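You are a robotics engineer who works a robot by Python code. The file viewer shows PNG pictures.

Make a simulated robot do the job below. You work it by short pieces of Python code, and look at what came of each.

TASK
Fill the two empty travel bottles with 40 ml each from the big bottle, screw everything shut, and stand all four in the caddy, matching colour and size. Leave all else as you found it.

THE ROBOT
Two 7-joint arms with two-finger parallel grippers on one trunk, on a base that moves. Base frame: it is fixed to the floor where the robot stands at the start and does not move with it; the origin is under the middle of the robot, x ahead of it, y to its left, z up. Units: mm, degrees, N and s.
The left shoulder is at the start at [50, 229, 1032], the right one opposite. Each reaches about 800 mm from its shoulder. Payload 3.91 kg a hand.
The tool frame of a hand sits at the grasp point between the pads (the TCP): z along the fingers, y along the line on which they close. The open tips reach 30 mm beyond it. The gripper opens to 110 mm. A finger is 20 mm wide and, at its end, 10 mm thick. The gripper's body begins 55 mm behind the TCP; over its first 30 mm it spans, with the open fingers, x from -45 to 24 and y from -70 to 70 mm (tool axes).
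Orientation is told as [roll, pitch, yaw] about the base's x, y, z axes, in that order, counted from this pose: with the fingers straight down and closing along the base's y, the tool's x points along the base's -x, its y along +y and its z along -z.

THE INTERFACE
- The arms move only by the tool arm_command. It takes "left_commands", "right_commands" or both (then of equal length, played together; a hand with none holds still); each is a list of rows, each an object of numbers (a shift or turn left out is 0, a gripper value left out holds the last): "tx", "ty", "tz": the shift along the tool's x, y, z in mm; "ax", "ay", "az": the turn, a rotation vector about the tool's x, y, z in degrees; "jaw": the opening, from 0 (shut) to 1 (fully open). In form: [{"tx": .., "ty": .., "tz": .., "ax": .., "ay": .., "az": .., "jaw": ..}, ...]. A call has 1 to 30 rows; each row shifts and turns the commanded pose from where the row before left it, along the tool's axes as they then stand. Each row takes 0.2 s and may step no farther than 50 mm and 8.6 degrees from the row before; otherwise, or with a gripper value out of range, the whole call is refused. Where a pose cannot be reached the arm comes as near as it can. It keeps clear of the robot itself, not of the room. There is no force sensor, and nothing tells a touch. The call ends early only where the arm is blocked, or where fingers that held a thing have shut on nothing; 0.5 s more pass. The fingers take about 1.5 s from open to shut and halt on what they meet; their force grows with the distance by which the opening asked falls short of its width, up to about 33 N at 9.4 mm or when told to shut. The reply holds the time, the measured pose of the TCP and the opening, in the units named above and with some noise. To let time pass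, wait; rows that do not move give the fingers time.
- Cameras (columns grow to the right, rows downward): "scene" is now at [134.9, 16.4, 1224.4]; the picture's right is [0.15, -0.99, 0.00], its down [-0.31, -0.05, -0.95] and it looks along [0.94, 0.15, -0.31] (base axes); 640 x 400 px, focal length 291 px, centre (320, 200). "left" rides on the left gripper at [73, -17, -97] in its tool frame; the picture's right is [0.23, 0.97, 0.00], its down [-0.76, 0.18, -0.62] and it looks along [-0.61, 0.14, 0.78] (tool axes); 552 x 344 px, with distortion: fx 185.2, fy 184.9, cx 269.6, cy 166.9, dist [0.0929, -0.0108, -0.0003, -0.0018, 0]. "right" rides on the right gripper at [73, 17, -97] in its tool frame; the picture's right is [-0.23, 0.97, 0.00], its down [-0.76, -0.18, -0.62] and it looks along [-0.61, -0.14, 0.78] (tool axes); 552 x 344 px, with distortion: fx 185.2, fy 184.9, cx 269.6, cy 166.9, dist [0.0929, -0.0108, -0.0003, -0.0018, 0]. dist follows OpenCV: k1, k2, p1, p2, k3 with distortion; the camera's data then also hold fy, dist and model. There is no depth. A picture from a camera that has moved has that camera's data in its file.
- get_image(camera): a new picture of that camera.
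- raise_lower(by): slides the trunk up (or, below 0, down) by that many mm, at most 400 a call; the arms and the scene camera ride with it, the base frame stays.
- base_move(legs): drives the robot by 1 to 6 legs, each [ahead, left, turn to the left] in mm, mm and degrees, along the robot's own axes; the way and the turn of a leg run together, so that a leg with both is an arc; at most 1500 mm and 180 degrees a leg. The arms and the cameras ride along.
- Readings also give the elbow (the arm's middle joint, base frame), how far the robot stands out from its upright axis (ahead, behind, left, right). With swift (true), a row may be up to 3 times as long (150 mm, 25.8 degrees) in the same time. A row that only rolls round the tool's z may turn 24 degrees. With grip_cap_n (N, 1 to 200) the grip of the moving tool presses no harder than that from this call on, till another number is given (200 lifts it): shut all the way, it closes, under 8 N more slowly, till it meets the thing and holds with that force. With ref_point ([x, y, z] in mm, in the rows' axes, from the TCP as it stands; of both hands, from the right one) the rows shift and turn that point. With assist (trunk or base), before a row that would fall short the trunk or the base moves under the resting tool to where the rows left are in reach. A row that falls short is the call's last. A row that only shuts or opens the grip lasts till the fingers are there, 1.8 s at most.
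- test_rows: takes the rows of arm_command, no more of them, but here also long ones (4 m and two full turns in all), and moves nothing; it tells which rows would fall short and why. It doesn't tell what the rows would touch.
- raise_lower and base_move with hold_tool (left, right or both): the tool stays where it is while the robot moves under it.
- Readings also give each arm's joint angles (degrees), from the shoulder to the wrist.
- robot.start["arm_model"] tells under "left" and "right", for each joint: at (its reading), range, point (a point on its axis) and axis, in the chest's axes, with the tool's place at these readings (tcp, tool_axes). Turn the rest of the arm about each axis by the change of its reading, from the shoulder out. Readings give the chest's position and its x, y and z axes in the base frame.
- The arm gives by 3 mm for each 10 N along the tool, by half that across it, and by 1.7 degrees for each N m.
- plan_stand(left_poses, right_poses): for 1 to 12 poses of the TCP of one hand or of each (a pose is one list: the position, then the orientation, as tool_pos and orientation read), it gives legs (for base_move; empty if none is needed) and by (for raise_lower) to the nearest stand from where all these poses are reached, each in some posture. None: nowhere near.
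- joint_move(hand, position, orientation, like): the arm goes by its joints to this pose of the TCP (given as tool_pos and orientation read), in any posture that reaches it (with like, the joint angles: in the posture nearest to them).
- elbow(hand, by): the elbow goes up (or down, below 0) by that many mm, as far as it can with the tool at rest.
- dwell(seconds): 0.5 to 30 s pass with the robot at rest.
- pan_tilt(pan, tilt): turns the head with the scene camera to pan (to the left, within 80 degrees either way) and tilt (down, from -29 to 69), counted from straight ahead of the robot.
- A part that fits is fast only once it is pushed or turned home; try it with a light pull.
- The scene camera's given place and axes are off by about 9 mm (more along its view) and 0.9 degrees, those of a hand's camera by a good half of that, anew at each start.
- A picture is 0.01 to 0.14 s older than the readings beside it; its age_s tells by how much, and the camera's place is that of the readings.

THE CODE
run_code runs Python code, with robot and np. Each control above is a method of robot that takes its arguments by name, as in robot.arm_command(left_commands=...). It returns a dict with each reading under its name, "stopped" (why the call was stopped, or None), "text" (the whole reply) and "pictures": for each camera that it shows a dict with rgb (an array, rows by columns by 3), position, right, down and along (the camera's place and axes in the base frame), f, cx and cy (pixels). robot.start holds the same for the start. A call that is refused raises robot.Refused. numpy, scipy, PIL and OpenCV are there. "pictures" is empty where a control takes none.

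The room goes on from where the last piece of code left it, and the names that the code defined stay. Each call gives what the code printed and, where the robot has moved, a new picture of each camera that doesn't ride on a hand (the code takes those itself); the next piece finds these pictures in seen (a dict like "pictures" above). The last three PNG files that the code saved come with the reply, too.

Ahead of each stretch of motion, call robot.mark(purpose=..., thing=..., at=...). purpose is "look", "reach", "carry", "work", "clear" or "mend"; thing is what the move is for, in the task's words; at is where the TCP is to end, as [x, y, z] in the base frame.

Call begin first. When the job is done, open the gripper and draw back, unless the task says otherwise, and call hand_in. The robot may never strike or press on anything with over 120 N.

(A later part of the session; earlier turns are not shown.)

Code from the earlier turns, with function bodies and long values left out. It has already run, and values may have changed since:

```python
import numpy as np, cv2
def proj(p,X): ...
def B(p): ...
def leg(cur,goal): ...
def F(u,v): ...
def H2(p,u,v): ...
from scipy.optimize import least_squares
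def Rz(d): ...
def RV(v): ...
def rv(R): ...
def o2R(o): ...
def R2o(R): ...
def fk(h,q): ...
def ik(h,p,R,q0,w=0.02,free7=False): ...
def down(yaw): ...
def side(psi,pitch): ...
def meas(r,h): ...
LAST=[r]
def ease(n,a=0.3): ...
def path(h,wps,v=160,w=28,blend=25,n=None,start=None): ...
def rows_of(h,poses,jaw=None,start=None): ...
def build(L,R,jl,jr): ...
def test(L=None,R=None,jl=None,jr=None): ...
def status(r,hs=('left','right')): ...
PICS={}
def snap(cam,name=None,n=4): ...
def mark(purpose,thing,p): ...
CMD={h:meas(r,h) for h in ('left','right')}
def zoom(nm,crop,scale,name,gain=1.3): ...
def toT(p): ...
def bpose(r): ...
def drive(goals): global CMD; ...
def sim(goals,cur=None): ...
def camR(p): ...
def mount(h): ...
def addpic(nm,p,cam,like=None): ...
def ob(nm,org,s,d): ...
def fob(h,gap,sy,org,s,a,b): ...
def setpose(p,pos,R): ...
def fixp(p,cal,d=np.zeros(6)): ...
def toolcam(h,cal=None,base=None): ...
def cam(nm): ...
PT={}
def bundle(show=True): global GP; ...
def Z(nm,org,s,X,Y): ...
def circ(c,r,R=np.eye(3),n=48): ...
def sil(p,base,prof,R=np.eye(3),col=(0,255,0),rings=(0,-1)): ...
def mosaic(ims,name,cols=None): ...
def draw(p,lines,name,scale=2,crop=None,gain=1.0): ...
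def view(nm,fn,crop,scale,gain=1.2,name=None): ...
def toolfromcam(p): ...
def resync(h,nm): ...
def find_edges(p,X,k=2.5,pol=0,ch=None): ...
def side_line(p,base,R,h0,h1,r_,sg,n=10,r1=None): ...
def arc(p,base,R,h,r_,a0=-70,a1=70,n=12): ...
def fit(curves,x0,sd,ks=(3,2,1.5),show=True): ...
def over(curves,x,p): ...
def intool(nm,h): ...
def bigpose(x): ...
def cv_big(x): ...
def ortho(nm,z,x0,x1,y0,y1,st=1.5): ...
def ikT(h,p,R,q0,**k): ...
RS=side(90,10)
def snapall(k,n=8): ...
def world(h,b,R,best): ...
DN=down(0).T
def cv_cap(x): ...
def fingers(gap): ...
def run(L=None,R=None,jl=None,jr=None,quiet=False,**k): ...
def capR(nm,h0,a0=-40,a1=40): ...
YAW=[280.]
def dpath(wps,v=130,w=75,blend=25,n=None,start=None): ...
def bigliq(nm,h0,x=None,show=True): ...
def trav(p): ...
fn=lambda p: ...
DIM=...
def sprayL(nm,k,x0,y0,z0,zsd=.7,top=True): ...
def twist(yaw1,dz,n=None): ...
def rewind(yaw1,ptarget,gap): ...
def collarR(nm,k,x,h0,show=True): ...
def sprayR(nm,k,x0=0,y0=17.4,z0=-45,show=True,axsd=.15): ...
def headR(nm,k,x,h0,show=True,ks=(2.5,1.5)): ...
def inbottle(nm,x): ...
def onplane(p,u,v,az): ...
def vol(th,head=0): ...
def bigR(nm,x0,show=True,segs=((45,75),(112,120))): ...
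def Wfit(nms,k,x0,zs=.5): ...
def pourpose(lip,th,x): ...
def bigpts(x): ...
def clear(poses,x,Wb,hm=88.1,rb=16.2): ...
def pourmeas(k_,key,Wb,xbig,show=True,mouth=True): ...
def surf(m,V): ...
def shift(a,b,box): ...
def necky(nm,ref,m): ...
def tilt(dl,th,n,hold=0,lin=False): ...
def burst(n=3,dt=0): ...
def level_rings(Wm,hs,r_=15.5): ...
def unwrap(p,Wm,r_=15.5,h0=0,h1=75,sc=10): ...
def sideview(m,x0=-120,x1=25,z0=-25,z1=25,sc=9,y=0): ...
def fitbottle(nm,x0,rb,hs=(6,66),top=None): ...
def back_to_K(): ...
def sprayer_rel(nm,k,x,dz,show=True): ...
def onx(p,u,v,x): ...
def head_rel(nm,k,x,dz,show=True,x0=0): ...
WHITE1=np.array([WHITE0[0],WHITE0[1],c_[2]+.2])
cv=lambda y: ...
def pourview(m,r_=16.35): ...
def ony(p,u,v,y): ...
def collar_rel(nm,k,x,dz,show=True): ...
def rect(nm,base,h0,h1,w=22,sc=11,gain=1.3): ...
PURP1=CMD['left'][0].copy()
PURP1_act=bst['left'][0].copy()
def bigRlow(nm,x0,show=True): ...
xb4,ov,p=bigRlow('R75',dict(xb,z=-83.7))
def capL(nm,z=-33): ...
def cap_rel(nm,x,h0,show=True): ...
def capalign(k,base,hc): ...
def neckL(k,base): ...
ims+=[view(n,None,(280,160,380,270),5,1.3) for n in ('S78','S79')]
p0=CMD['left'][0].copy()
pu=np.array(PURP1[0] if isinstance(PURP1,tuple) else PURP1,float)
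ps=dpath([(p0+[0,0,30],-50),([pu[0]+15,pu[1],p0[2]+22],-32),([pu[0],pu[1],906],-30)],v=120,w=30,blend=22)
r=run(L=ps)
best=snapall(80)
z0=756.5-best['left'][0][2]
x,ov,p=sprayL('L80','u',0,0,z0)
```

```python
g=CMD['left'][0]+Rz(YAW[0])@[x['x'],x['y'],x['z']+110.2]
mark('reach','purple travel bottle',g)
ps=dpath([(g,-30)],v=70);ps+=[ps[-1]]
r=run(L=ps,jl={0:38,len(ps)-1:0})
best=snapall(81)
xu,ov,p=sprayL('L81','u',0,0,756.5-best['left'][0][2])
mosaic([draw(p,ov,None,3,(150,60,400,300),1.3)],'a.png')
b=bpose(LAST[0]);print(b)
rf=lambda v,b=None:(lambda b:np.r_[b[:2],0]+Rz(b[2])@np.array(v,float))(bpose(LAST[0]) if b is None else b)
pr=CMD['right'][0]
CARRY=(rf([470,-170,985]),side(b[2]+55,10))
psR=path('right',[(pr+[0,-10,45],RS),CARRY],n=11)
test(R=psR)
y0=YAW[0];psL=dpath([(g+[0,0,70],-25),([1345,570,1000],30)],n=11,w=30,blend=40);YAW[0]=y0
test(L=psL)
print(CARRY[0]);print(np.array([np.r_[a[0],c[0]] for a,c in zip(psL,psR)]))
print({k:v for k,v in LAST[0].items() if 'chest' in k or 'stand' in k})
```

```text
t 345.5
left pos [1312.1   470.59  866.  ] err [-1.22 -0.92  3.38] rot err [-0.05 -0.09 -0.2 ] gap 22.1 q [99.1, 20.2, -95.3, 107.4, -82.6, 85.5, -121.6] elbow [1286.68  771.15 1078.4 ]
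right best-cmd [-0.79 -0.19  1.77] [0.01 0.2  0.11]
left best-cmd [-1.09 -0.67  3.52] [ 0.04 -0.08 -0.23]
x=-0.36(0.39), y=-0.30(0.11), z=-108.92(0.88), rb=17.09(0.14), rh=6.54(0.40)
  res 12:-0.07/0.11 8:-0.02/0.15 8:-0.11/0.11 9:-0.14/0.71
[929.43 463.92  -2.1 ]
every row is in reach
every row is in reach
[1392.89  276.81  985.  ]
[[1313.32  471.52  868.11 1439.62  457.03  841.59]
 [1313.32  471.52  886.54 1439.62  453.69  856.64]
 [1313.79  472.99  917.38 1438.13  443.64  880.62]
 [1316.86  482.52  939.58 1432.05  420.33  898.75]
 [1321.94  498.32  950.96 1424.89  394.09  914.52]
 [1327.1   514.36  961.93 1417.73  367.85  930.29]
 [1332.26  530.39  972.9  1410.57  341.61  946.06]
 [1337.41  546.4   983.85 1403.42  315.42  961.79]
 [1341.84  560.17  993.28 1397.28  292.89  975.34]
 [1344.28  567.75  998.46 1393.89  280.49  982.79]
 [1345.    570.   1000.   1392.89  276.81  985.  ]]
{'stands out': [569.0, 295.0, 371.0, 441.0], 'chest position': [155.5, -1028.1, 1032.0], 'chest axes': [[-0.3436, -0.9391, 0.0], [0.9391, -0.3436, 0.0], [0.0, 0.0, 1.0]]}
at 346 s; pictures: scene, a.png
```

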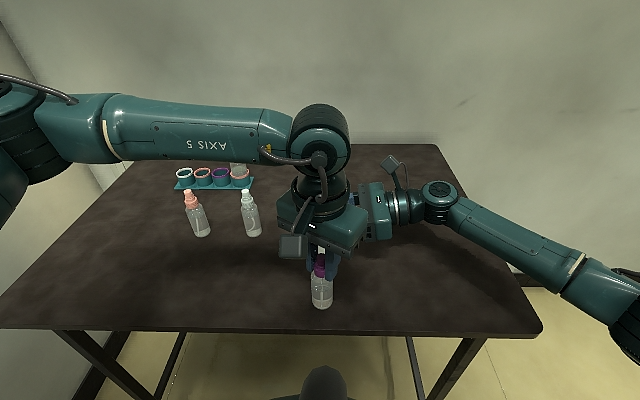

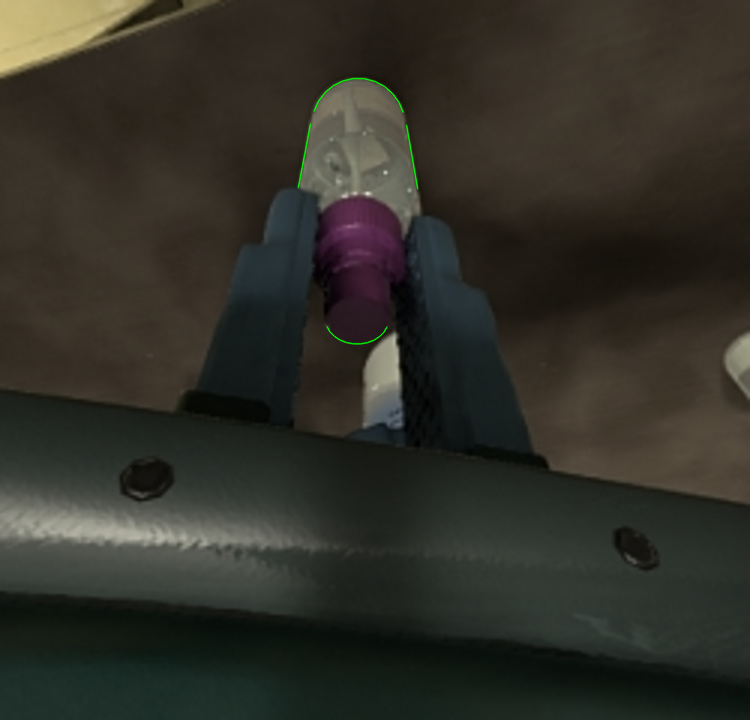

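```python
q0=np.array([99.1, 20.2, -95.3, 107.4, -82.6, 85.5, -21.6])
for st in [(1045,580,0),(1045,540,0),(1030,560,0),(1045,500,0)]:
    C=np.array([st[0],st[1],1032.]);HD=Rz(st[2]);print(st)
    for p_ in [(1647,742,925),(1647,742,870),(1647,835,925),(1647,835,865),(1471,622,863),(1469,732,863)]:
        q,e_,el=ikT('left',p_,down(90),q0);print('  ',p_,q.round(0),e_)
print([(j['range']) for j in robot.start['arm_model']['left']['joints']] if 'joints' in robot.start['arm_model']['left'] else robot.start['arm_model']['left'])
```

```text
(1045, 580, 0)
   (1647, 742, 925) [101.  19. -95.  54. -81.  95. -56.] 0.0
   (1647, 742, 870) [ 96.  21. -97.  56. -83.  89. -55.] 0.0
   (1647, 835, 925) [101.  30. -96.  55. -82.  95. -64.] 0.0
   (1647, 835, 865) [ 96.  31. -97.  58. -83.  89. -63.] 0.0
   (1471, 622, 863) [ 99.  23. -97. 101. -83.  85. -13.] 0.0
   (1469, 732, 863) [100.  42. -98. 110. -84.  86. -22.] 0.0
(1045, 540, 0)
   (1647, 742, 925) [101.  24. -95.  55. -81.  95. -59.] 0.0
   (1647, 742, 870) [ 96.  25. -97.  58. -83.  89. -58.] 0.0
   (1647, 835, 925) [101.  33. -96.  54. -82.  96. -69.] 0.0
   (1647, 835, 865) [ 96.  34. -98.  56. -84.  89. -68.] 0.0
   (1471, 622, 863) [ 99.  30. -97. 105. -83.  86. -16.] 0.0
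   (1469, 732, 863) [100.  49. -98. 112. -84.  87. -28.] 0.0
(1030, 560, 0)
   (1647, 742, 925) [100.  18. -95.  47. -81.  95. -61.] 0.0
   (1647, 742, 870) [ 96.  20. -97.  50. -83.  90. -60.] 0.0
   (1647, 835, 925) [101.  28. -96.  47. -82.  96. -71.] 0.0
   (1647, 835, 865) [ 95.  29. -97.  50. -83.  89. -69.] 0.0
   (1471, 622, 863) [ 99.  25. -97.  99. -83.  86. -17.] 0.0
   (1469, 732, 863) [ 99.  44. -98. 107. -84.  87. -27.] 0.0
(1045, 500, 0)
   (1647, 742, 925) [101.  29. -96.  56. -82.  95. -63.] 0.0
   (1647, 742, 870) [ 96.  30. -97.  58. -83.  89. -62.] 0.0
   (1647, 835, 925) [101.  36. -97.  51. -83.  96. -75.] 0.0
   (1647, 835, 865) [ 96.  37. -98.  54. -84.  89. -74.] 0.0
   (1471, 622, 863) [ 99.  37. -97. 108. -83.  86. -19.] 0.0
   (1469, 732, 863) [100.  55. -98. 112. -85.  88. -33.] 0.0
{'at': [108.07, 51.6, -78.91, 88.81, -78.25, 115.16, -138.97], 'range': [[-66.0, 170.0], [-23.0, 147.0], [-147.0, 147.0], [2.0, 144.0], [-164.0, 164.0], [-115.0, 115.0], [-172.0, 172.0]], 'point': [[50.0, 164.6, 0.0], [50.0, 229.0, 0.0], [104.9, 301.9, 17.9], [246.5, 459.7, 68.2], [323.6, 418.7, 112.7], [463.1, 297.7, 199.4], [463.1, 297.7, 144.4]], 'axis': [[0.0, -1.0, 0.0], [-0.3103, 0.0, 0.9507], [-0.5905, -0.7837, -0.1927], [0.4477, -0.1194, -0.8862], [-0.6835, 0.5932, -0.4253], [0.6556, 0.7551, -0.0003], [0.0001, 0.0004, 1.0]], 'slides': [False, False, False, False, False, False, False], 'tcp': [463.1, 297.6, 9.4], 'tool_axes': [[-1.0, -0.0011, 0.0001], [-0.0011, 1.0, -0.0004], [-0.0001, -0.0004, -1.0]]}
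at 346 s; pictures: none, as the robot has not moved
```

```python
mark('carry','purple travel bottle',[1647.4,741.9,869.5])
psL=dpath([(g+[0,0,70],-25),([1375,590,1000],30)],n=11,w=30,blend=40)
r=run(L=psL,R=psR)
cl,cr=CMD['left'],CMD['right']
r=drive([(1045,520,0)])
best=snapall(82)
xu2,ov,p=sprayL('L82','u',xu['x'],xu['y'],-109.5,zsd=.3)
mosaic([draw(p,ov,None,2,(0,0,552,344),1.3),view('S82',None,(80,120,300,280),5,1.3)],'a.png',1)
```

```text
Traceback (most recent call last):
  File "code116", line 3, in <module>
    r=run(L=psL,R=psR)
  File "code36", line 5, in run
    r=robot.arm_command(**{a:b[i:i+30] for a,b in kw.items()},**k)
Refused: row 5 steps farther than a row can; nothing moved
at 346 s; pictures: scene
```

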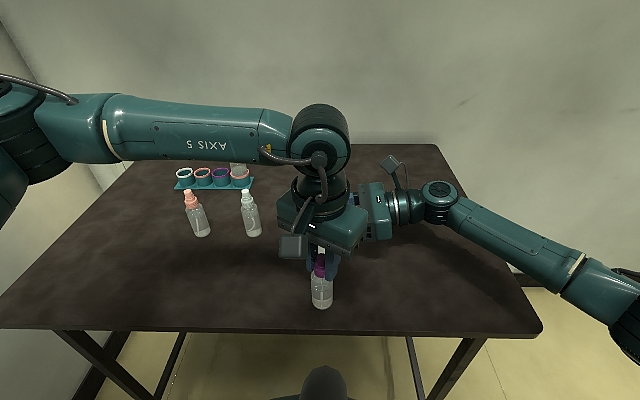

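```python
YAW[0]=-30
def maxstep(h,ps):
    q=[CMD[h]]+list(ps);return max(np.linalg.norm(a[0]-b_[0]) for a,b_ in zip(q,q[1:])),max(np.linalg.norm(rv(a[1].T@b_[1])) for a,b_ in zip(q,q[1:]))
psL=dpath([(g+[0,0,70],-22),([1375,590,1000],36)],n=13,w=30,blend=40)
psR=path('right',[(pr+[0,-10,45],RS),CARRY],n=13)
print(maxstep('left',psL),maxstep('right',psR))
mark('carry','purple travel bottle',[1647.4,741.9,869.5])
r=run(L=psL,R=psR)
cl,cr=CMD['left'],CMD['right']
r=drive([(1045,520,0)])
best=snapall(82)
xu2,ov,p=sprayL('L82','u',xu['x'],xu['y'],-109.5,zsd=.3)
mosaic([draw(p,ov,None,2,(0,0,552,344),1.3),view('S82',None,(80,120,300,280),5,1.3)],'a.png',1)
```

```text
(np.float64(25.53973052434136), np.float64(7.898042785617037)) (np.float64(26.602356946528), np.float64(4.810697190546709))
t 349.1
left pos [1374.54  589.09 1003.6 ] err [-0.46 -0.91  3.6 ] rot err [-0.04  0.22 -0.1 ] gap 22.0 q [115.0, 36.0, -93.2, 97.5, -68.1, 98.6, -79.3] elbow [1232.16  847.02 1140.9 ]
right pos [1392.46  276.32  986.3 ] err [-0.42 -0.49  1.3 ] rot err [0.01 0.17 0.29] gap 63.5 q [71.6, 76.1, -72.2, 122.6, 123.5, -15.7, 142.3] elbow [1046.06  -65.24 1009.7 ]
t 350.8 None None base [1041.58  523.59    0.  ]
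left pos [1482.25  660.78 1004.2 ] err [0. 0. 0.] rot err [0. 0. 0.] gap 22.0 q [115.1, 36.0, -93.2, 97.7, -68.2, 98.6, -79.1] elbow [1332.08  911.97 1144.9 ]
right pos [1512.15  349.38  986.7 ] err [0. 0. 0.] rot err [0. 0. 0.] gap 63.5 q [71.6, 76.1, -72.2, 122.6, 123.5, -15.7, 142.3] elbow [1182.15   -5.15 1008.1 ]
right best-cmd [ 0.45 -0.14  0.11] [ 0.01  0.   -0.03]
left best-cmd [ 0.35 -0.02  0.3 ] [ 0.01 -0.02 -0.02]
x=-0.05(0.22), y=-0.21(0.08), z=-109.46(0.29), rb=17.14(0.11), rh=7.02(0.19)
  res 12:-0.04/0.17 8:-0.02/0.12 8:-0.07/0.16 10:0.06/0.42
at 351 s; pictures: scene, a.png
```

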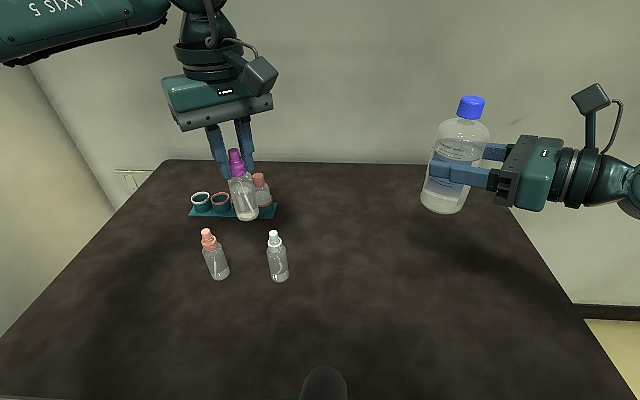

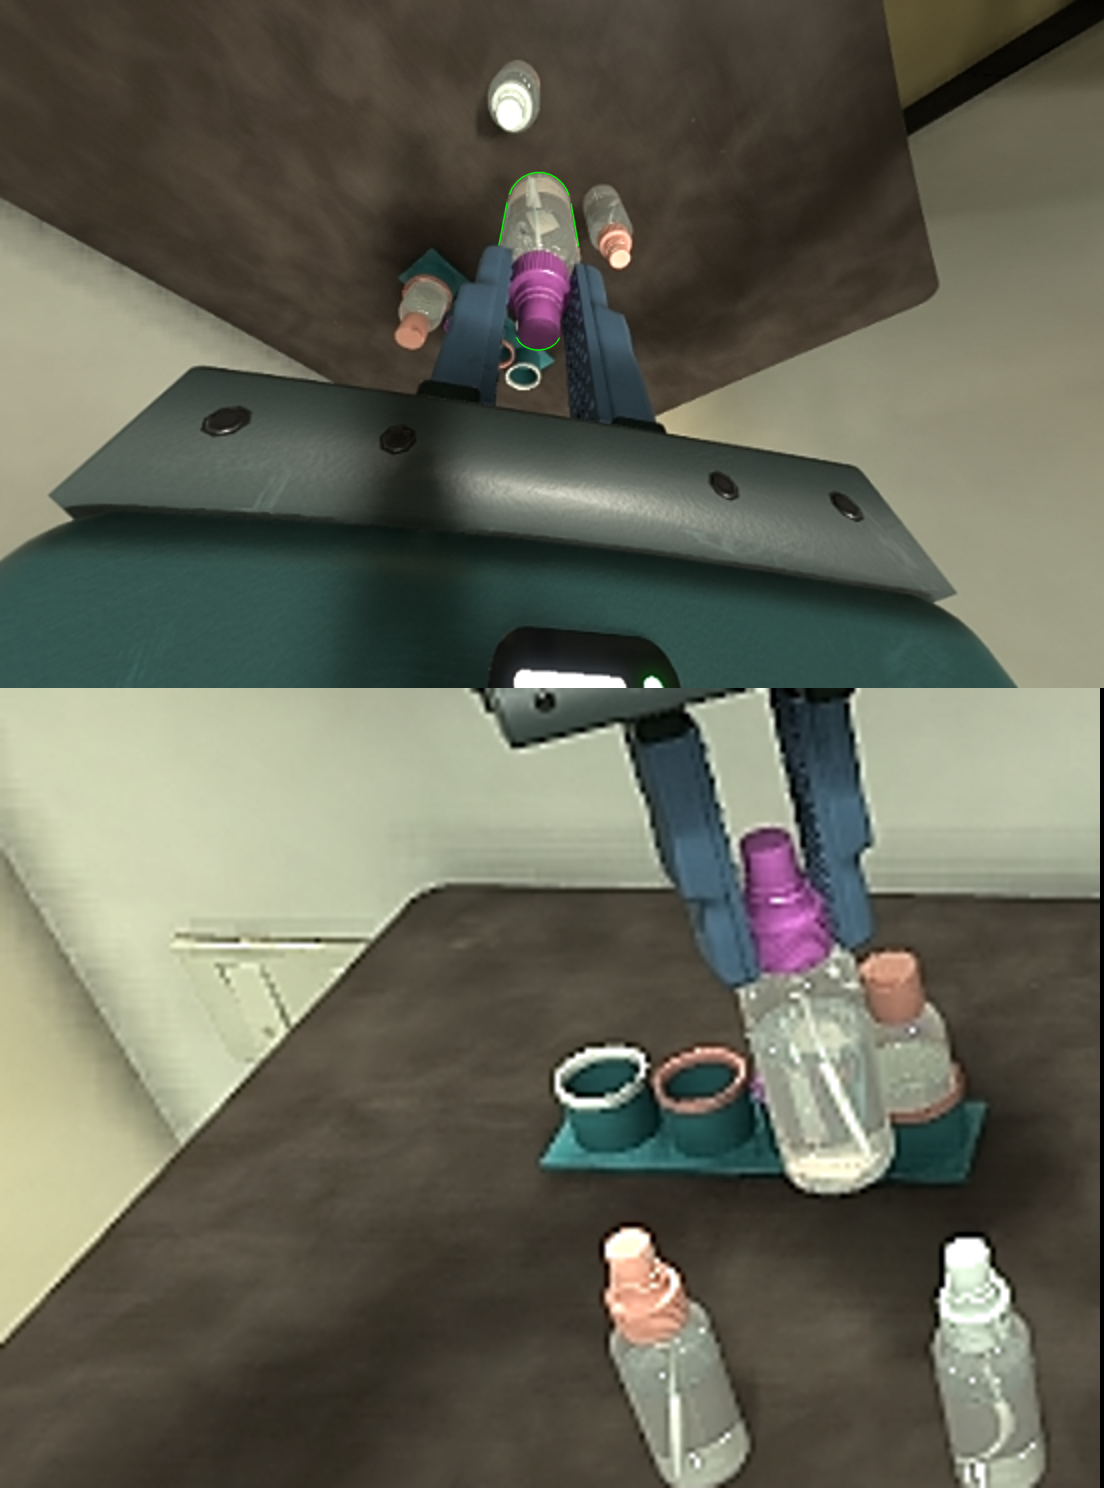

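```python
def rings(p): 
    o=[]
    for k_,ri,ro in (('wr',17.5,21.5),('pr',17.5,21.5),('ur',18.3,22.3)):
        o+=[(circ(PT[k_],ri),(0,255,0)),(circ(PT[k_],ro),(255,255,0))]
    return o
def around(nm,X,hw,hh,scale,fn=None,gain=1.3):
    p=cam(nm);u,v=proj(p,np.array([X],float))[0];u=int(u);v=int(v)
    return view(nm,fn,(max(u-hw,0),max(v-hh,0),u+hw,v+hh),scale,gain)
mosaic([around('S79',PT['pr'],45,22,12,rings),around('S82',PT['pr'],45,22,12,rings),around('L82',PT['pr'],45,22,12,rings)],'a.png',1)
```

```text
at 351 s; pictures: a.png
```

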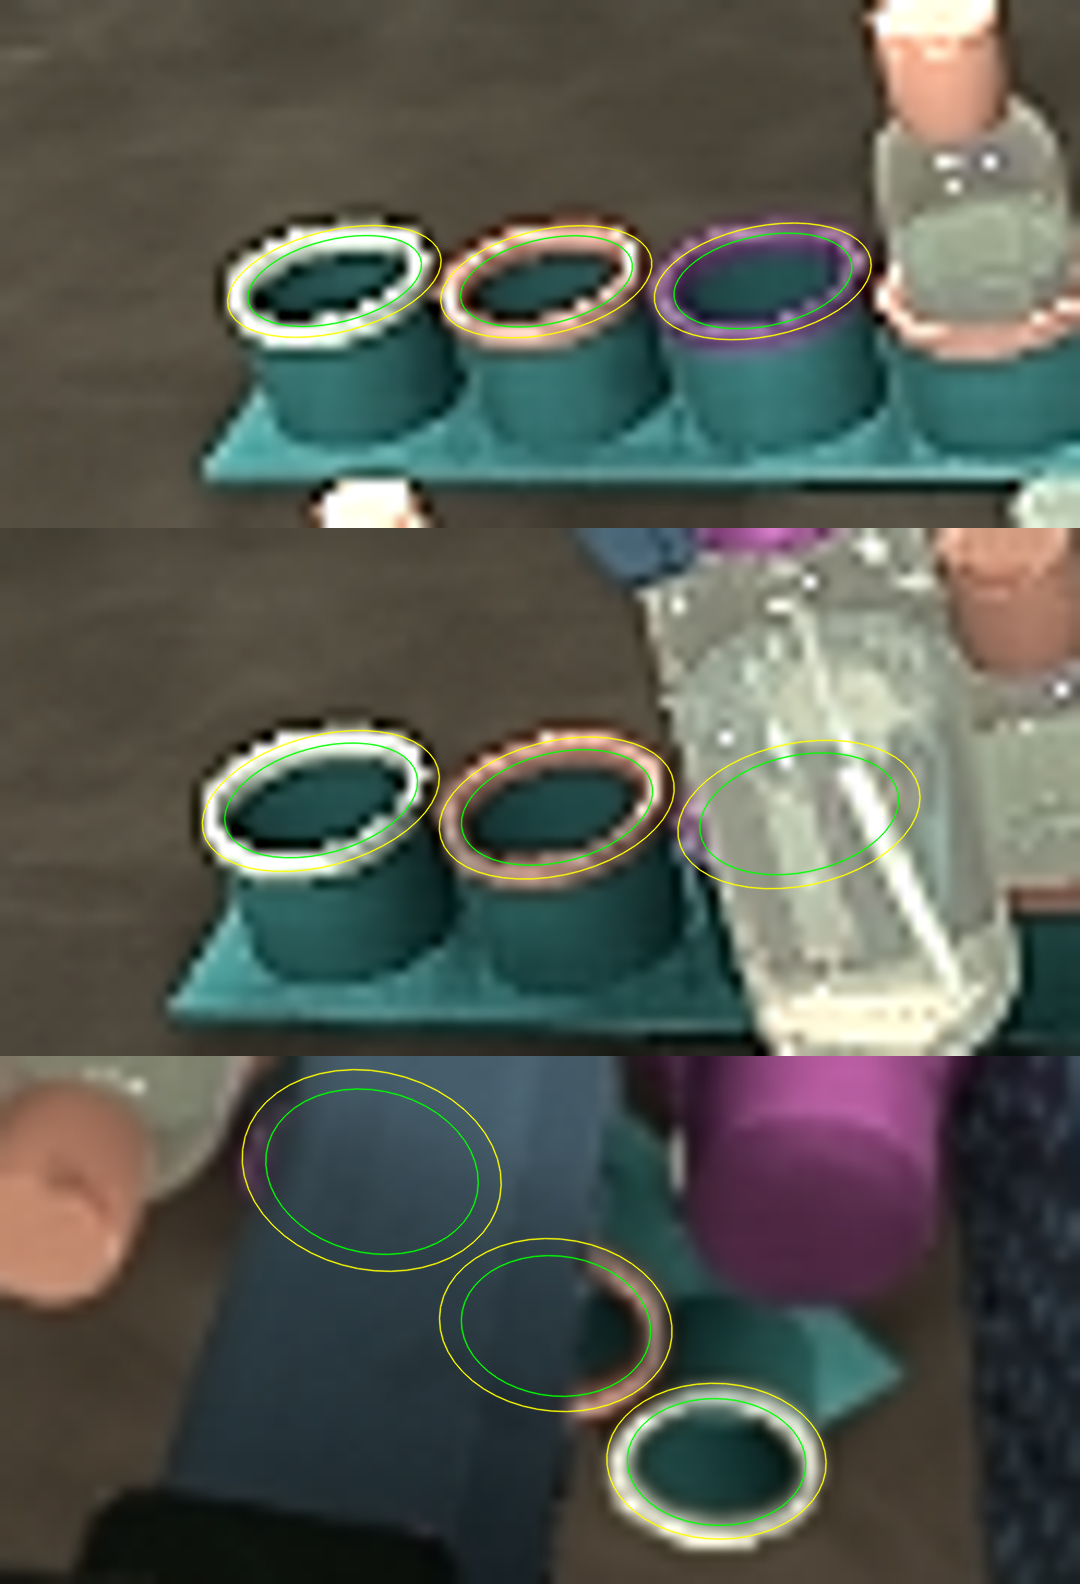

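```python
R_=CMD['left'][1];yaw=np.degrees(np.arctan2(-R_[1,0],-R_[0,0]));print(yaw,rv(R_@down(yaw).T))
resync('left','L82');YAW[0]=yaw
tgt=np.array([1647.4,741.9,915.])
mark('carry','purple travel bottle',[1647.4,741.9,869.5])
ps=dpath([([1640,741.9,975],52),(tgt,55)],v=130,w=30,blend=45,start=(CMD['left'][0],yaw))
print(maxstep('left',ps))
r=run(L=ps)
best=snapall(83)
def heldov(p,x,k,best):
    t,Q=best['left'];b=t+Q@DN@np.array([x['x'],x['y'],x['z']]);return sil(p,b,[(2.5,DIM[k]['rb']),(62,DIM[k]['rb'])],Q@DN,(0,255,255),(0,))
f=lambda p:rings(p)+heldov(p,xu2,'u',best)
mosaic([around('S83',PT['ur']+[0,0,20],50,35,10,f),around('L83',PT['ur'],50,40,10,f)],'a.png',1)
mosaic([around('L83',PT['ur'],70,60,8,None)],'b.png',1)
```

```text
38.1 [0. 0. 0.]
(np.float64(33.226452675902955), np.float64(2.572763918783424))
t 353.1
left pos [1648.55  742.15  916.3 ] err [1.15 0.25 1.3 ] rot err [-0.16  0.11  0.1 ] gap 22.0 q [101.2, 25.9, -98.3, 54.9, -79.8, 93.0, -96.4] elbow [1374.4   870.73 1085.5 ]
right best-cmd [ 1.03  1.   -0.74] [0.05 0.02 0.  ]
left best-cmd [ 0.37 -0.27  1.18] [-0.1   0.01  0.07]
at 353 s; pictures: scene, a.png, b.png
```

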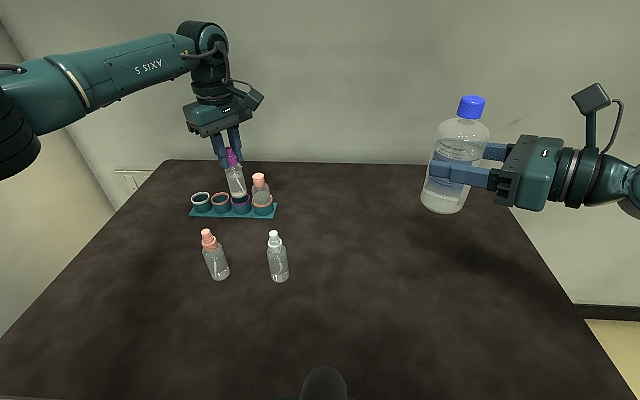

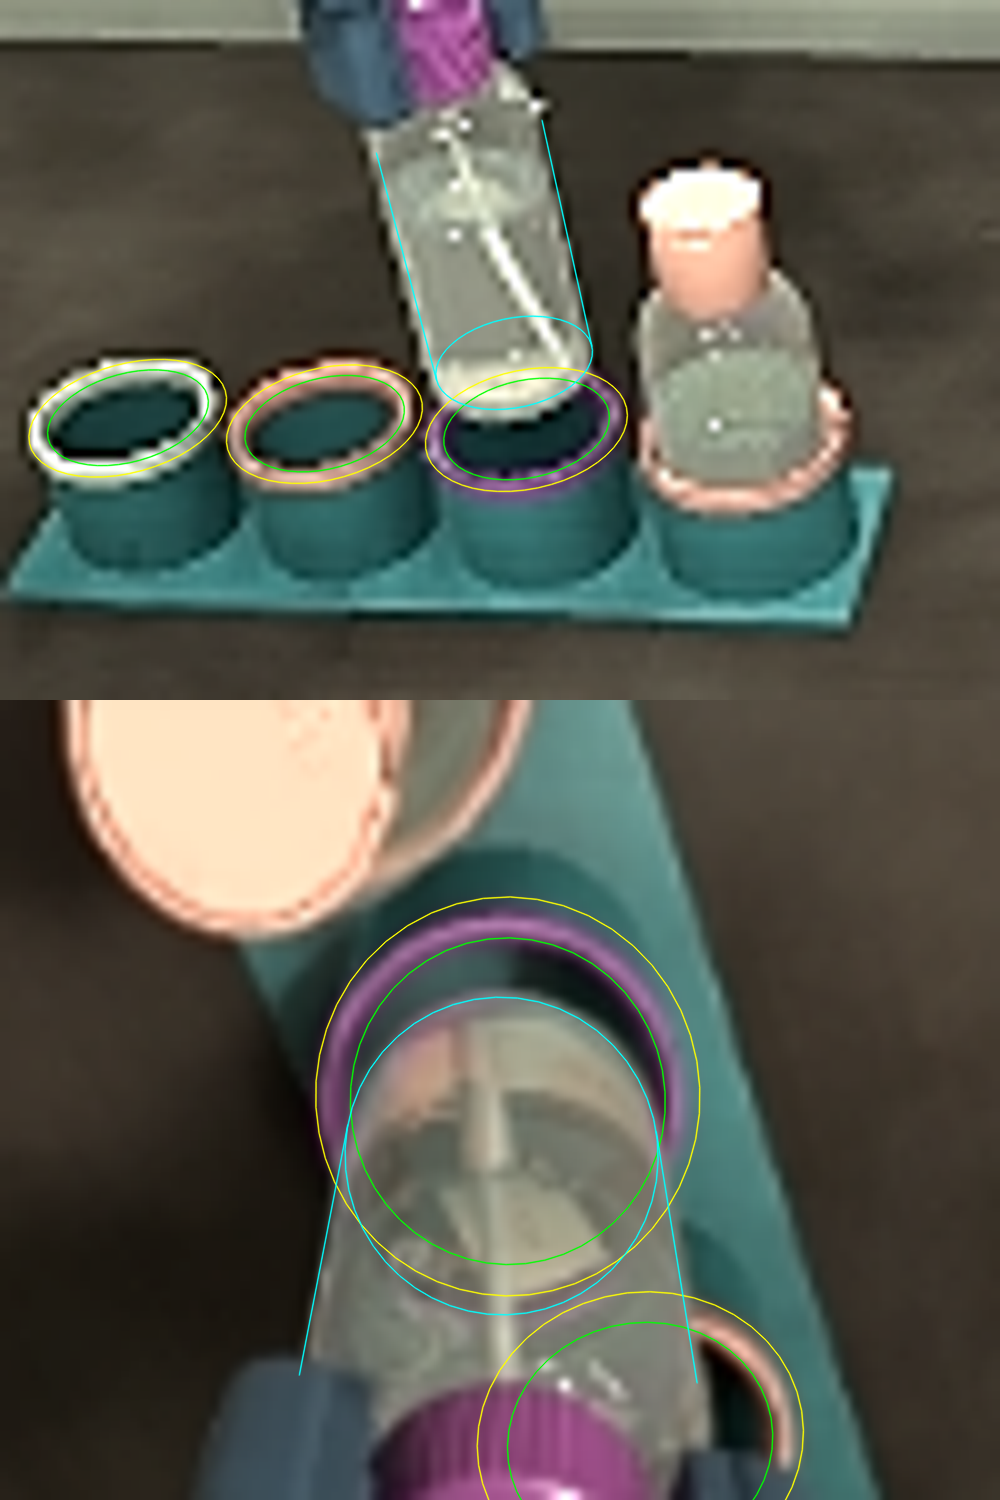

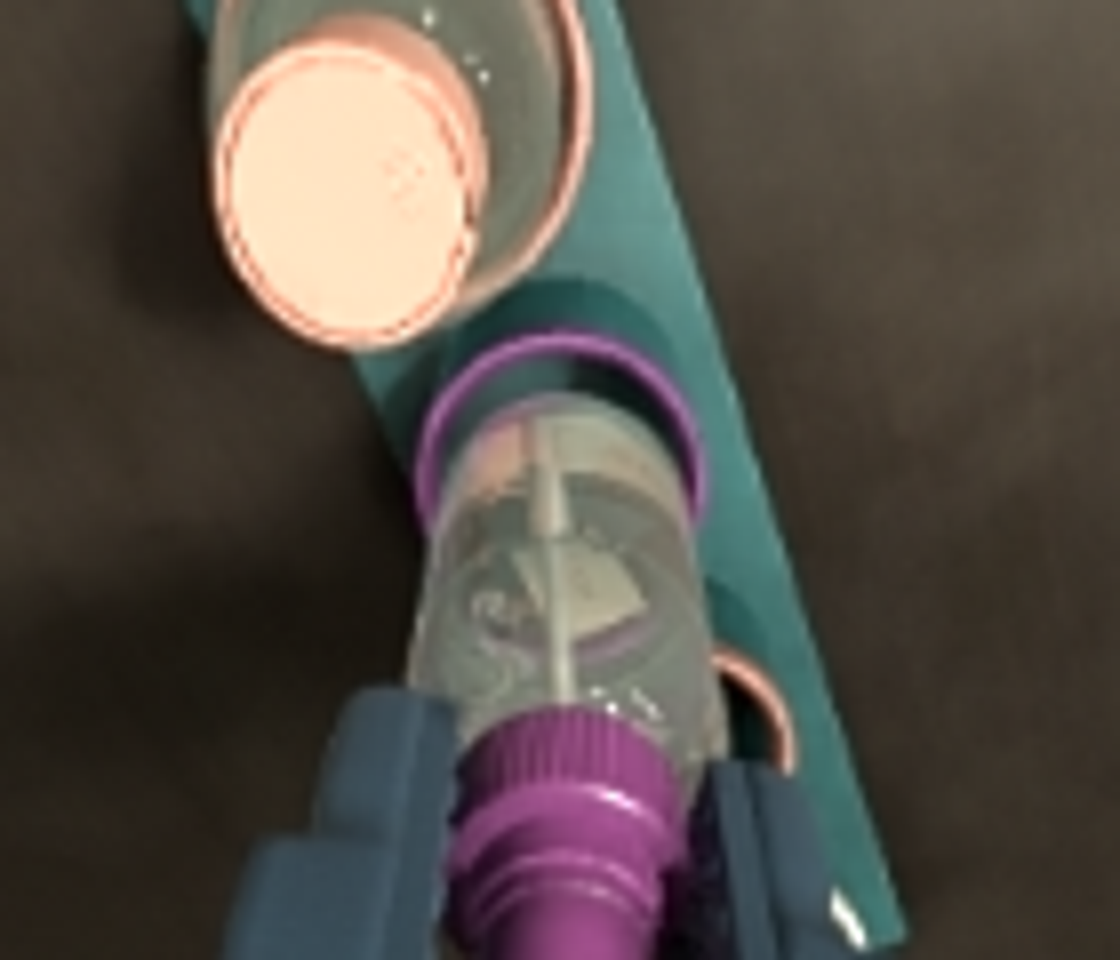

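```python
from scipy.ndimage import map_coordinates
def ringL(nm,k,c0,zr=790.,a0=-100,a1=100):
    """ring centre in the left down-frame"""
    p=intool(nm,'left');t,Q=PICS[nm]['best']['left'];im=PICS[nm]['rgbf']
    M={'u':im[...,0]+im[...,2]-1.6*im[...,1],'p':im[...,0]*1.5-im[...,1]*.9,'w':im.min(2)}[k]
    c=DN.T@(Q.T@(np.r_[c0[:2],zr]-t));rr=19.5
    o=DN.T@p['position']-c;az=np.arctan2(o[1],o[0])
    for it in range(3):
        pts=[]
        for a in az+np.radians(np.linspace(a0,a1,41)):
            rs=rr+np.linspace(-2.5,2.5,51);X=c+np.outer(rs,[np.cos(a),np.sin(a),0]);uv=proj(p,X@DN.T)
            m=map_coordinates(M,[uv[:,1],uv[:,0]],order=3);w=np.clip(m-(m.min()+.5*(m.max()-m.min())),0,None)
            pts.append((w@X)/w.sum())
        pts=np.array(pts);s=least_squares(lambda v:np.hypot(pts[:,0]-v[0],pts[:,1]-v[1])-v[2],[c[0],c[1],rr],loss='soft_l1',f_scale=.2)
        c=np.r_[s.x[:2],c[2]];rr=s.x[2]
    print('ring',c,'r',rr,'res',s.fun.std(),'world',t+Q@DN@c);return c,rr,[(circ(DN@c,rr,DN),(0,255,0))],p
c,rr,ov1,p=ringL('L83','u',PT['ur'])
xu3,ov,p=sprayL('L83','u',xu2['x'],xu2['y'],-109.5,zsd=.3)
for z in (789,791): ringL('L83','u',PT['ur'],z)
mosaic([draw(p,ov+ov1,None,8,(215,55,325,180),1.3)],'a.png')
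```

```text
ring [   1.52   -0.19 -126.18] r 19.867292428947405 res 0.12073490470267619 world [1648.77  742.55  790.  ]
x=-0.18(0.24), y=-0.21(0.09), z=-109.36(0.32), rb=17.12(0.12), rh=6.92(0.19)
  res 11:-0.01/0.15 7:-0.22/0.29 8:-0.23/0.30 12:0.04/0.32
ring [   1.84   -0.12 -127.18] r 19.957838832231797 res 0.1210013725553396 world [1648.89  742.86  789.  ]
ring [   1.19   -0.27 -125.18] r 19.776711310733567 res 0.12047563475040032 world [1648.64  742.24  791.  ]
at 353 s; pictures: a.png
```

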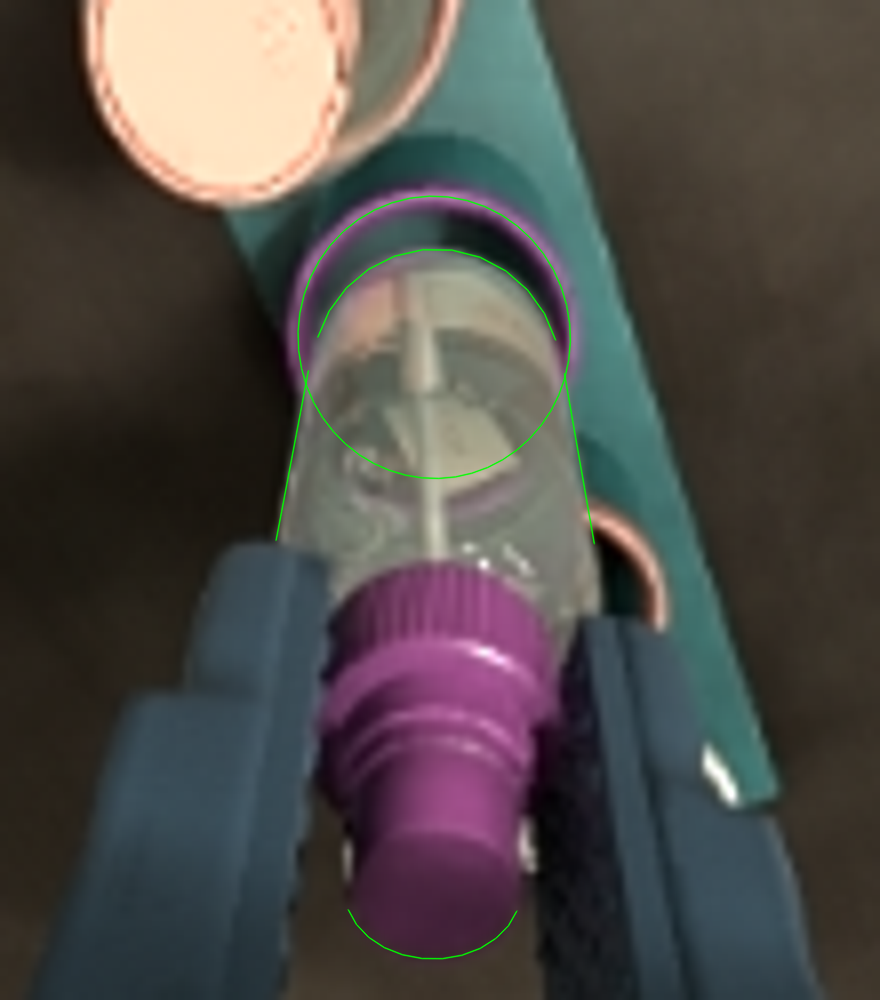

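```python
p0=CMD['left'][0].copy();d=Rz(YAW[0])@[1.0,0,0]
dz=759.8-(best['left'][0][2]-109.5)
e=p0+d+[0,0,dz]
mark('carry','purple travel bottle',e)
r=run(L=dpath([(p0+d+[0,0,-10],55),(e,55)],v=40,blend=4))
best=snapall(84)
xu4,ov,p=sprayL('L84','u',xu2['x'],xu2['y'],-109.5,zsd=.7)
f=lambda p:rings(p)+heldov(p,xu2,'u',best)
mosaic([around('S84',PT['ur']+[0,0,30],55,45,8,f),around('L84',PT['ur'],55,50,8,None)],'a.png',1)
```

```text
t 354.8
left pos [1648.45  741.81  870.2 ] err [ 0.48 -0.91  2.08] rot err [-0.03 -0.22 -0.  ] gap 22.0 q [98.1, 26.6, -101.3, 56.9, -79.8, 87.5, -95.7] elbow [1376.98  873.46 1068.9 ]
right best-cmd [ 0.84  0.87 -0.58] [ 0.05 -0.01  0.  ]
left best-cmd [ 0.24 -1.74  2.02] [ 0.02 -0.17  0.05]
x=-0.69(0.39), y=-0.40(0.11), z=-109.30(0.60), rb=16.98(0.14), rh=7.17(0.25)
  res 6:-0.02/0.70 8:-0.16/0.57 8:0.04/0.44 11:-0.03/0.26
at 355 s; pictures: scene, a.png
```

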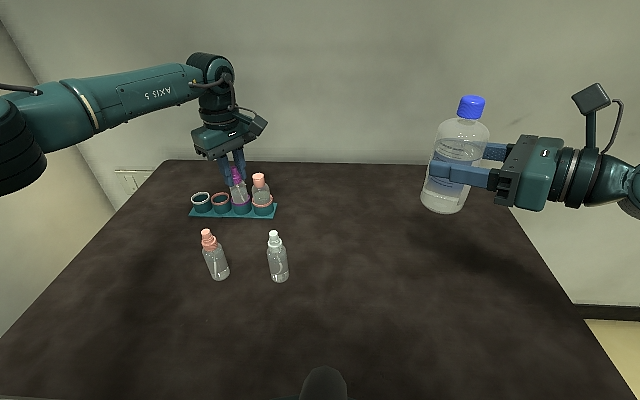

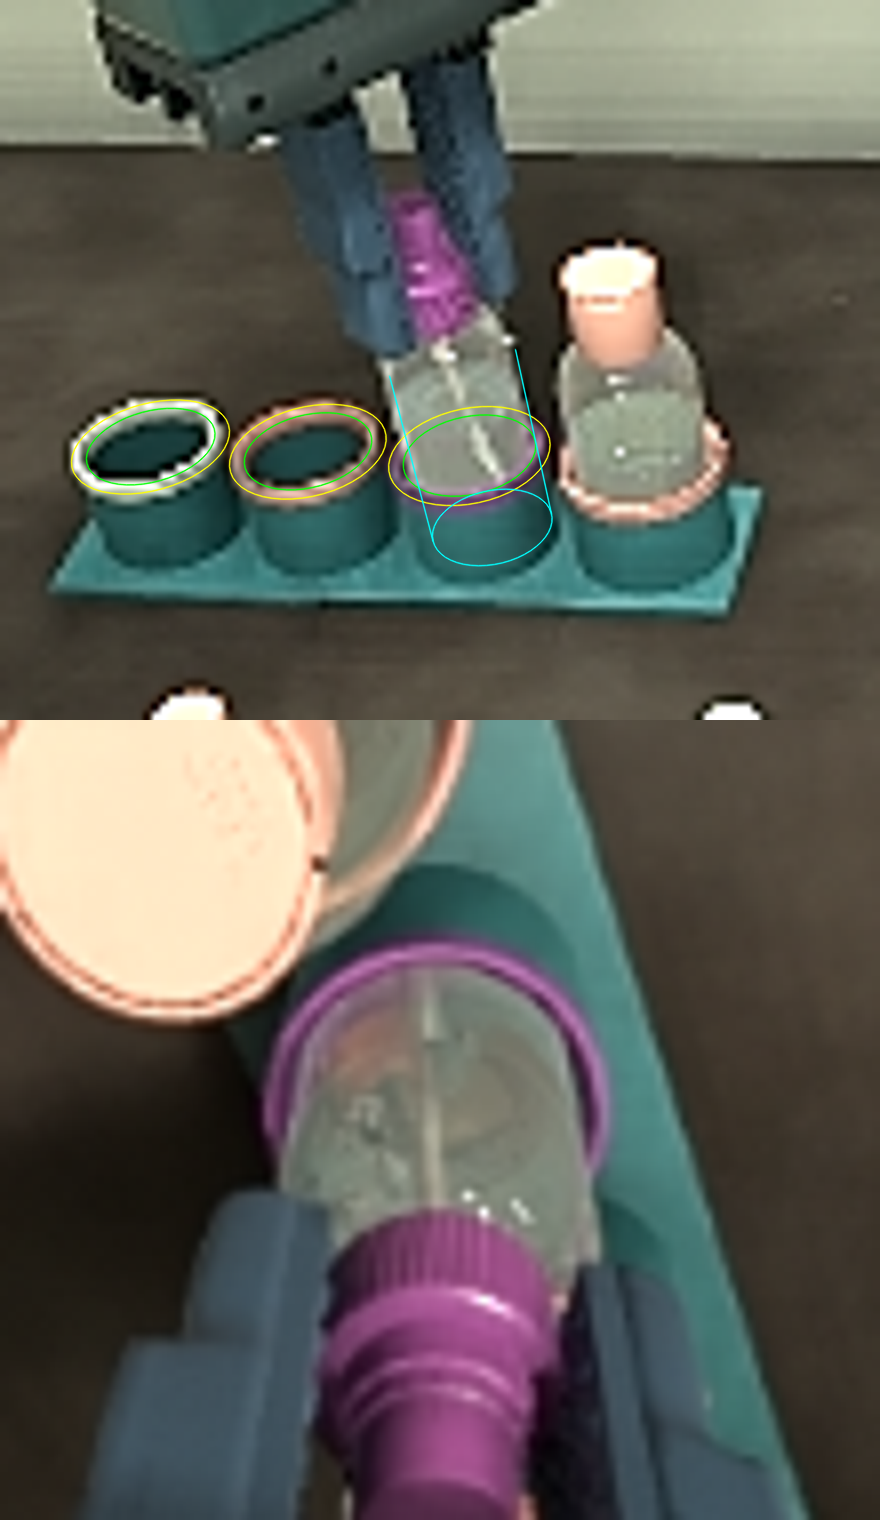

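```python
p0=CMD['left'][0].copy()
mark('clear','purple travel bottle',p0+[0,0,55])
r=run(L=[CMD['left']],jl={0:38},quiet=True)
snap('left','L84b',8)
tg=np.array([1469.3,732.2,905.])
mark('reach','peach spray bottle',[1469.3,732.2,861])
ps=dpath([(p0+[0,0,62],55),([1485,732.2,925],55),(tg,55)],v=140,blend=22)
print(maxstep('left',ps));print(np.array([a[0] for a in ps]))
r=run(L=ps,jl={4:44})
best=snapall(85)
z0=756.5-best['left'][0][2]
x,ov,p=sprayL('L85','p',0,0,z0)
print(z0, CMD['left'][0]+Rz(YAW[0])@[x['x'],x['y'],x['z']+106])
mosaic([draw(p,ov,None,4,(180,50,360,250),1.3),view('L84',None,(230,90,310,190),4,1.3),view('L84b',None,(230,90,310,190),4,1.3)],'a.png')
```

```text
(np.float64(38.58756159617748), np.float64(1.2615049671847759e-14))
[[1647.97  742.72  874.77]
 [1647.97  742.72  898.47]
 [1639.33  742.16  926.8 ]
 [1603.89  739.87  928.74]
 [1565.4   737.39  927.53]
 [1526.91  734.91  926.32]
 [1490.24  732.59  924.22]
 [1473.38  732.2   910.19]
 [1469.3   732.2   905.  ]]
t 357.5
left pos [1469.9  733.1  902.8] err [ 0.6  0.9 -2.2] rot err [-0.02  0.14 -0.  ] gap 44.3 q [107.5, 50.9, -100.1, 110.1, -78.3, 89.7, -66.8] elbow [1293.21  977.25 1091.1 ]
right best-cmd [ 1.02  1.05 -0.64] [ 0.09 -0.02  0.  ]
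left best-cmd [ 0.32  1.52 -1.73] [-0.02  0.16  0.02]
x=-1.44(0.29), y=-0.40(0.09), z=-146.94(0.65), rb=16.23(0.12), rh=6.74(0.18)
  res 12:0.00/0.08 8:-0.03/0.13 8:0.01/0.11 12:0.00/0.09
-146.76885144582513 [1468.8   730.79  864.06]
at 358 s; pictures: scene, a.png
```

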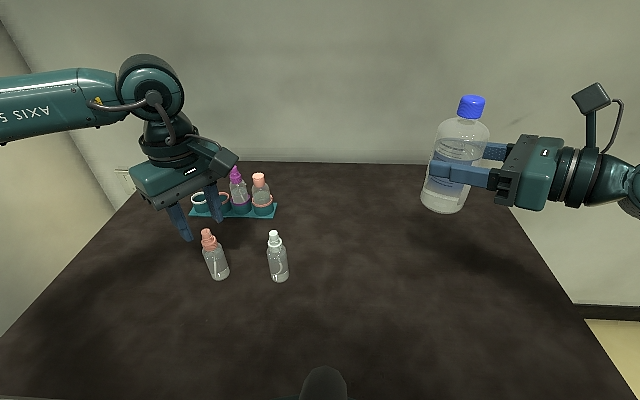

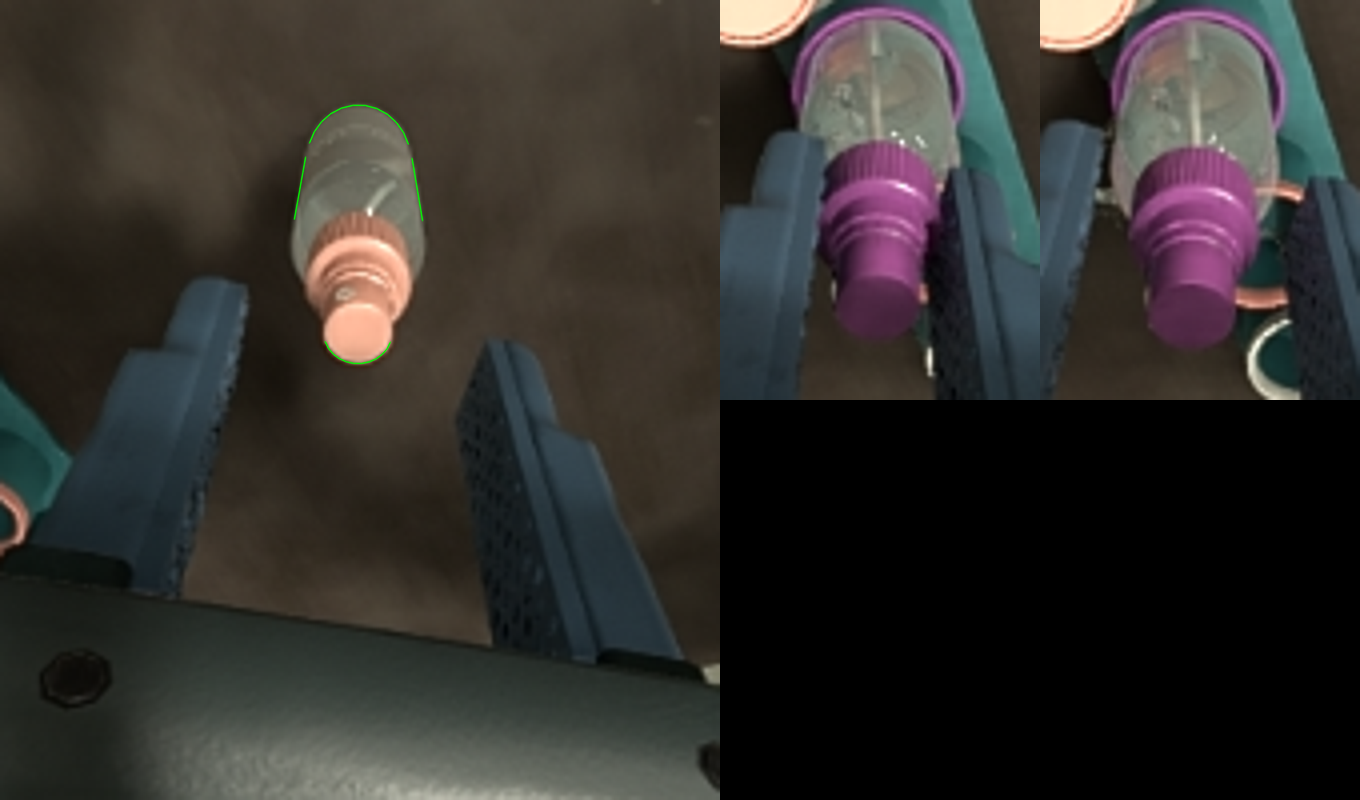

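```python
g=CMD['left'][0]+Rz(YAW[0])@[x['x'],x['y'],x['z']+106]+[0,.4,-.3]
mark('reach','peach spray bottle',g)
ps=dpath([(g,55)],v=70);ps+=[ps[-1]]
r=run(L=ps,jl={0:38,len(ps)-1:0})
best=snapall(86)
zp=756.5-best['left'][0][2]
xp,ov,p=sprayL('L86','p',0,0,zp,zsd=.3);print(zp)
mosaic([draw(p,ov,None,4,(180,50,360,250),1.3)],'a.png')
```

```text
t 359.2
left pos [1470.08  732.22  863.8 ] err [1.28 1.03 0.04] rot err [ 0.03  0.22 -0.  ] gap 22.7 q [103.1, 50.9, -102.0, 110.9, -82.8, 85.6, -66.1] elbow [1297.1   977.89 1075.4 ]
right best-cmd [ 0.99  0.98 -0.74] [ 0.09 -0.02  0.  ]
left best-cmd [1.62 1.06 0.  ] [0.06 0.24 0.03]
x=-0.88(0.22), y=0.08(0.08), z=-107.38(0.32), rb=16.19(0.10), rh=6.69(0.20)
  res 12:-0.00/0.16 8:0.05/0.14 8:0.08/0.11 11:0.03/0.30
-107.26163077497324
at 359 s; pictures: scene, a.png
```

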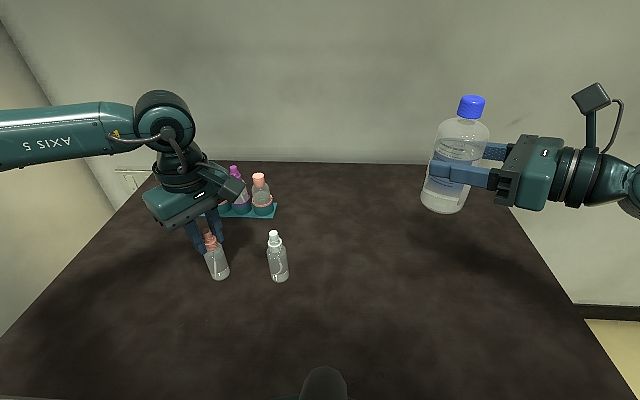

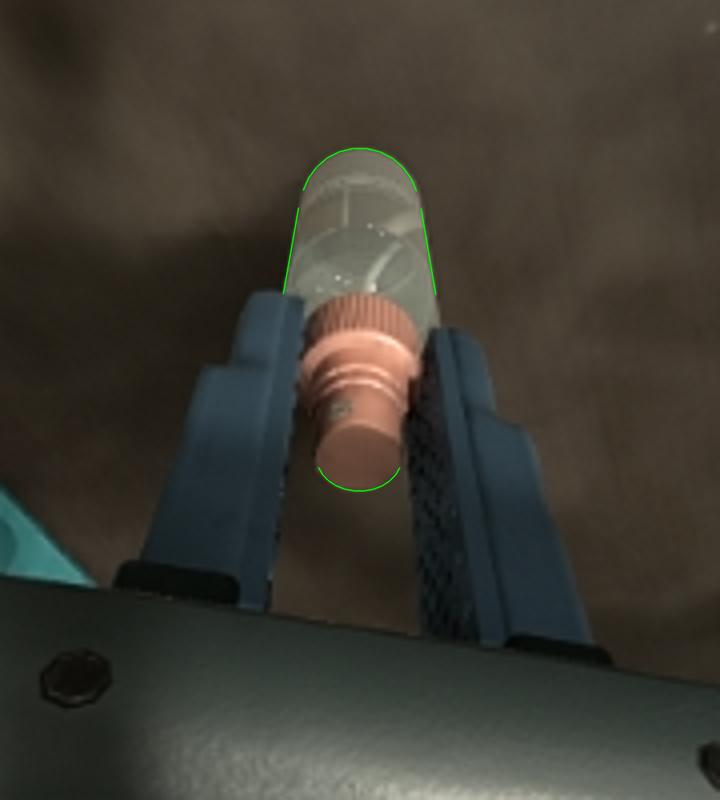

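```python
p0=CMD['left'][0].copy()
off=Rz(55)@[xp['x'],xp['y'],0]
tgt=np.array([1648.2,789.3,912.])-off
mark('carry','peach spray bottle',[tgt[0],tgt[1],867])
ps=dpath([(p0+[0,0,45],55),([1585,tgt[1],928],55),([tgt[0]-2,tgt[1],928],55),(tgt,55)],v=130,blend=30)
print(maxstep('left',ps));print(np.array([a[0] for a in ps]))
r=run(L=ps)
best=snapall(87)
c,rr,ov1,p=ringL('L87','p',PT['pr']+[1,.6,0])
xp2,ov,p=sprayL('L87','p',xp['x'],xp['y'],zp,zsd=.3)
f=lambda p:rings(p)+heldov(p,xp,'p',best)
mosaic([draw(p,ov+ov1,None,8,(215,55,325,180),1.3),around('S87',PT['pr']+[0,0,30],45,50,8,f)],'a.png')
```

```text
(np.float64(35.24254625987433), np.float64(3.4145685605452386e-15))
[[1468.8   731.19  869.21]
 [1468.84  731.21  888.15]
 [1480.38  737.05  909.42]
 [1510.38  752.23  915.64]
 [1541.49  767.97  920.8 ]
 [1572.85  782.76  925.64]
 [1606.27  789.69  927.91]
 [1638.59  789.98  928.  ]
 [1648.1   789.98  917.37]
 [1648.77  789.98  912.  ]]
t 361.7
left pos [1649.64  789.93  914.  ] err [ 0.87 -0.05  2.  ] rot err [-0.08  0.06  0.  ] gap 22.5 q [101.2, 30.0, -98.8, 53.3, -80.3, 93.3, -102.2] elbow [1366.88  884.8  1085.4 ]
right best-cmd [ 1.04  0.99 -0.64] [ 0.08 -0.03  0.01]
left best-cmd [ 1.1  -0.2   1.16] [-0.12  0.06 -0.02]
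ring [  -1.03    1.23 -123.16] r 18.95050990044341 res 0.06710938351466261 world [1648.14  789.38  790.  ]
x=-0.89(0.23), y=0.10(0.10), z=-107.36(0.31), rb=16.33(0.12), rh=6.61(0.19)
  res 11:-0.00/0.27 8:0.02/0.28 7:0.29/0.46 12:-0.01/0.25
at 362 s; pictures: scene, a.png
```

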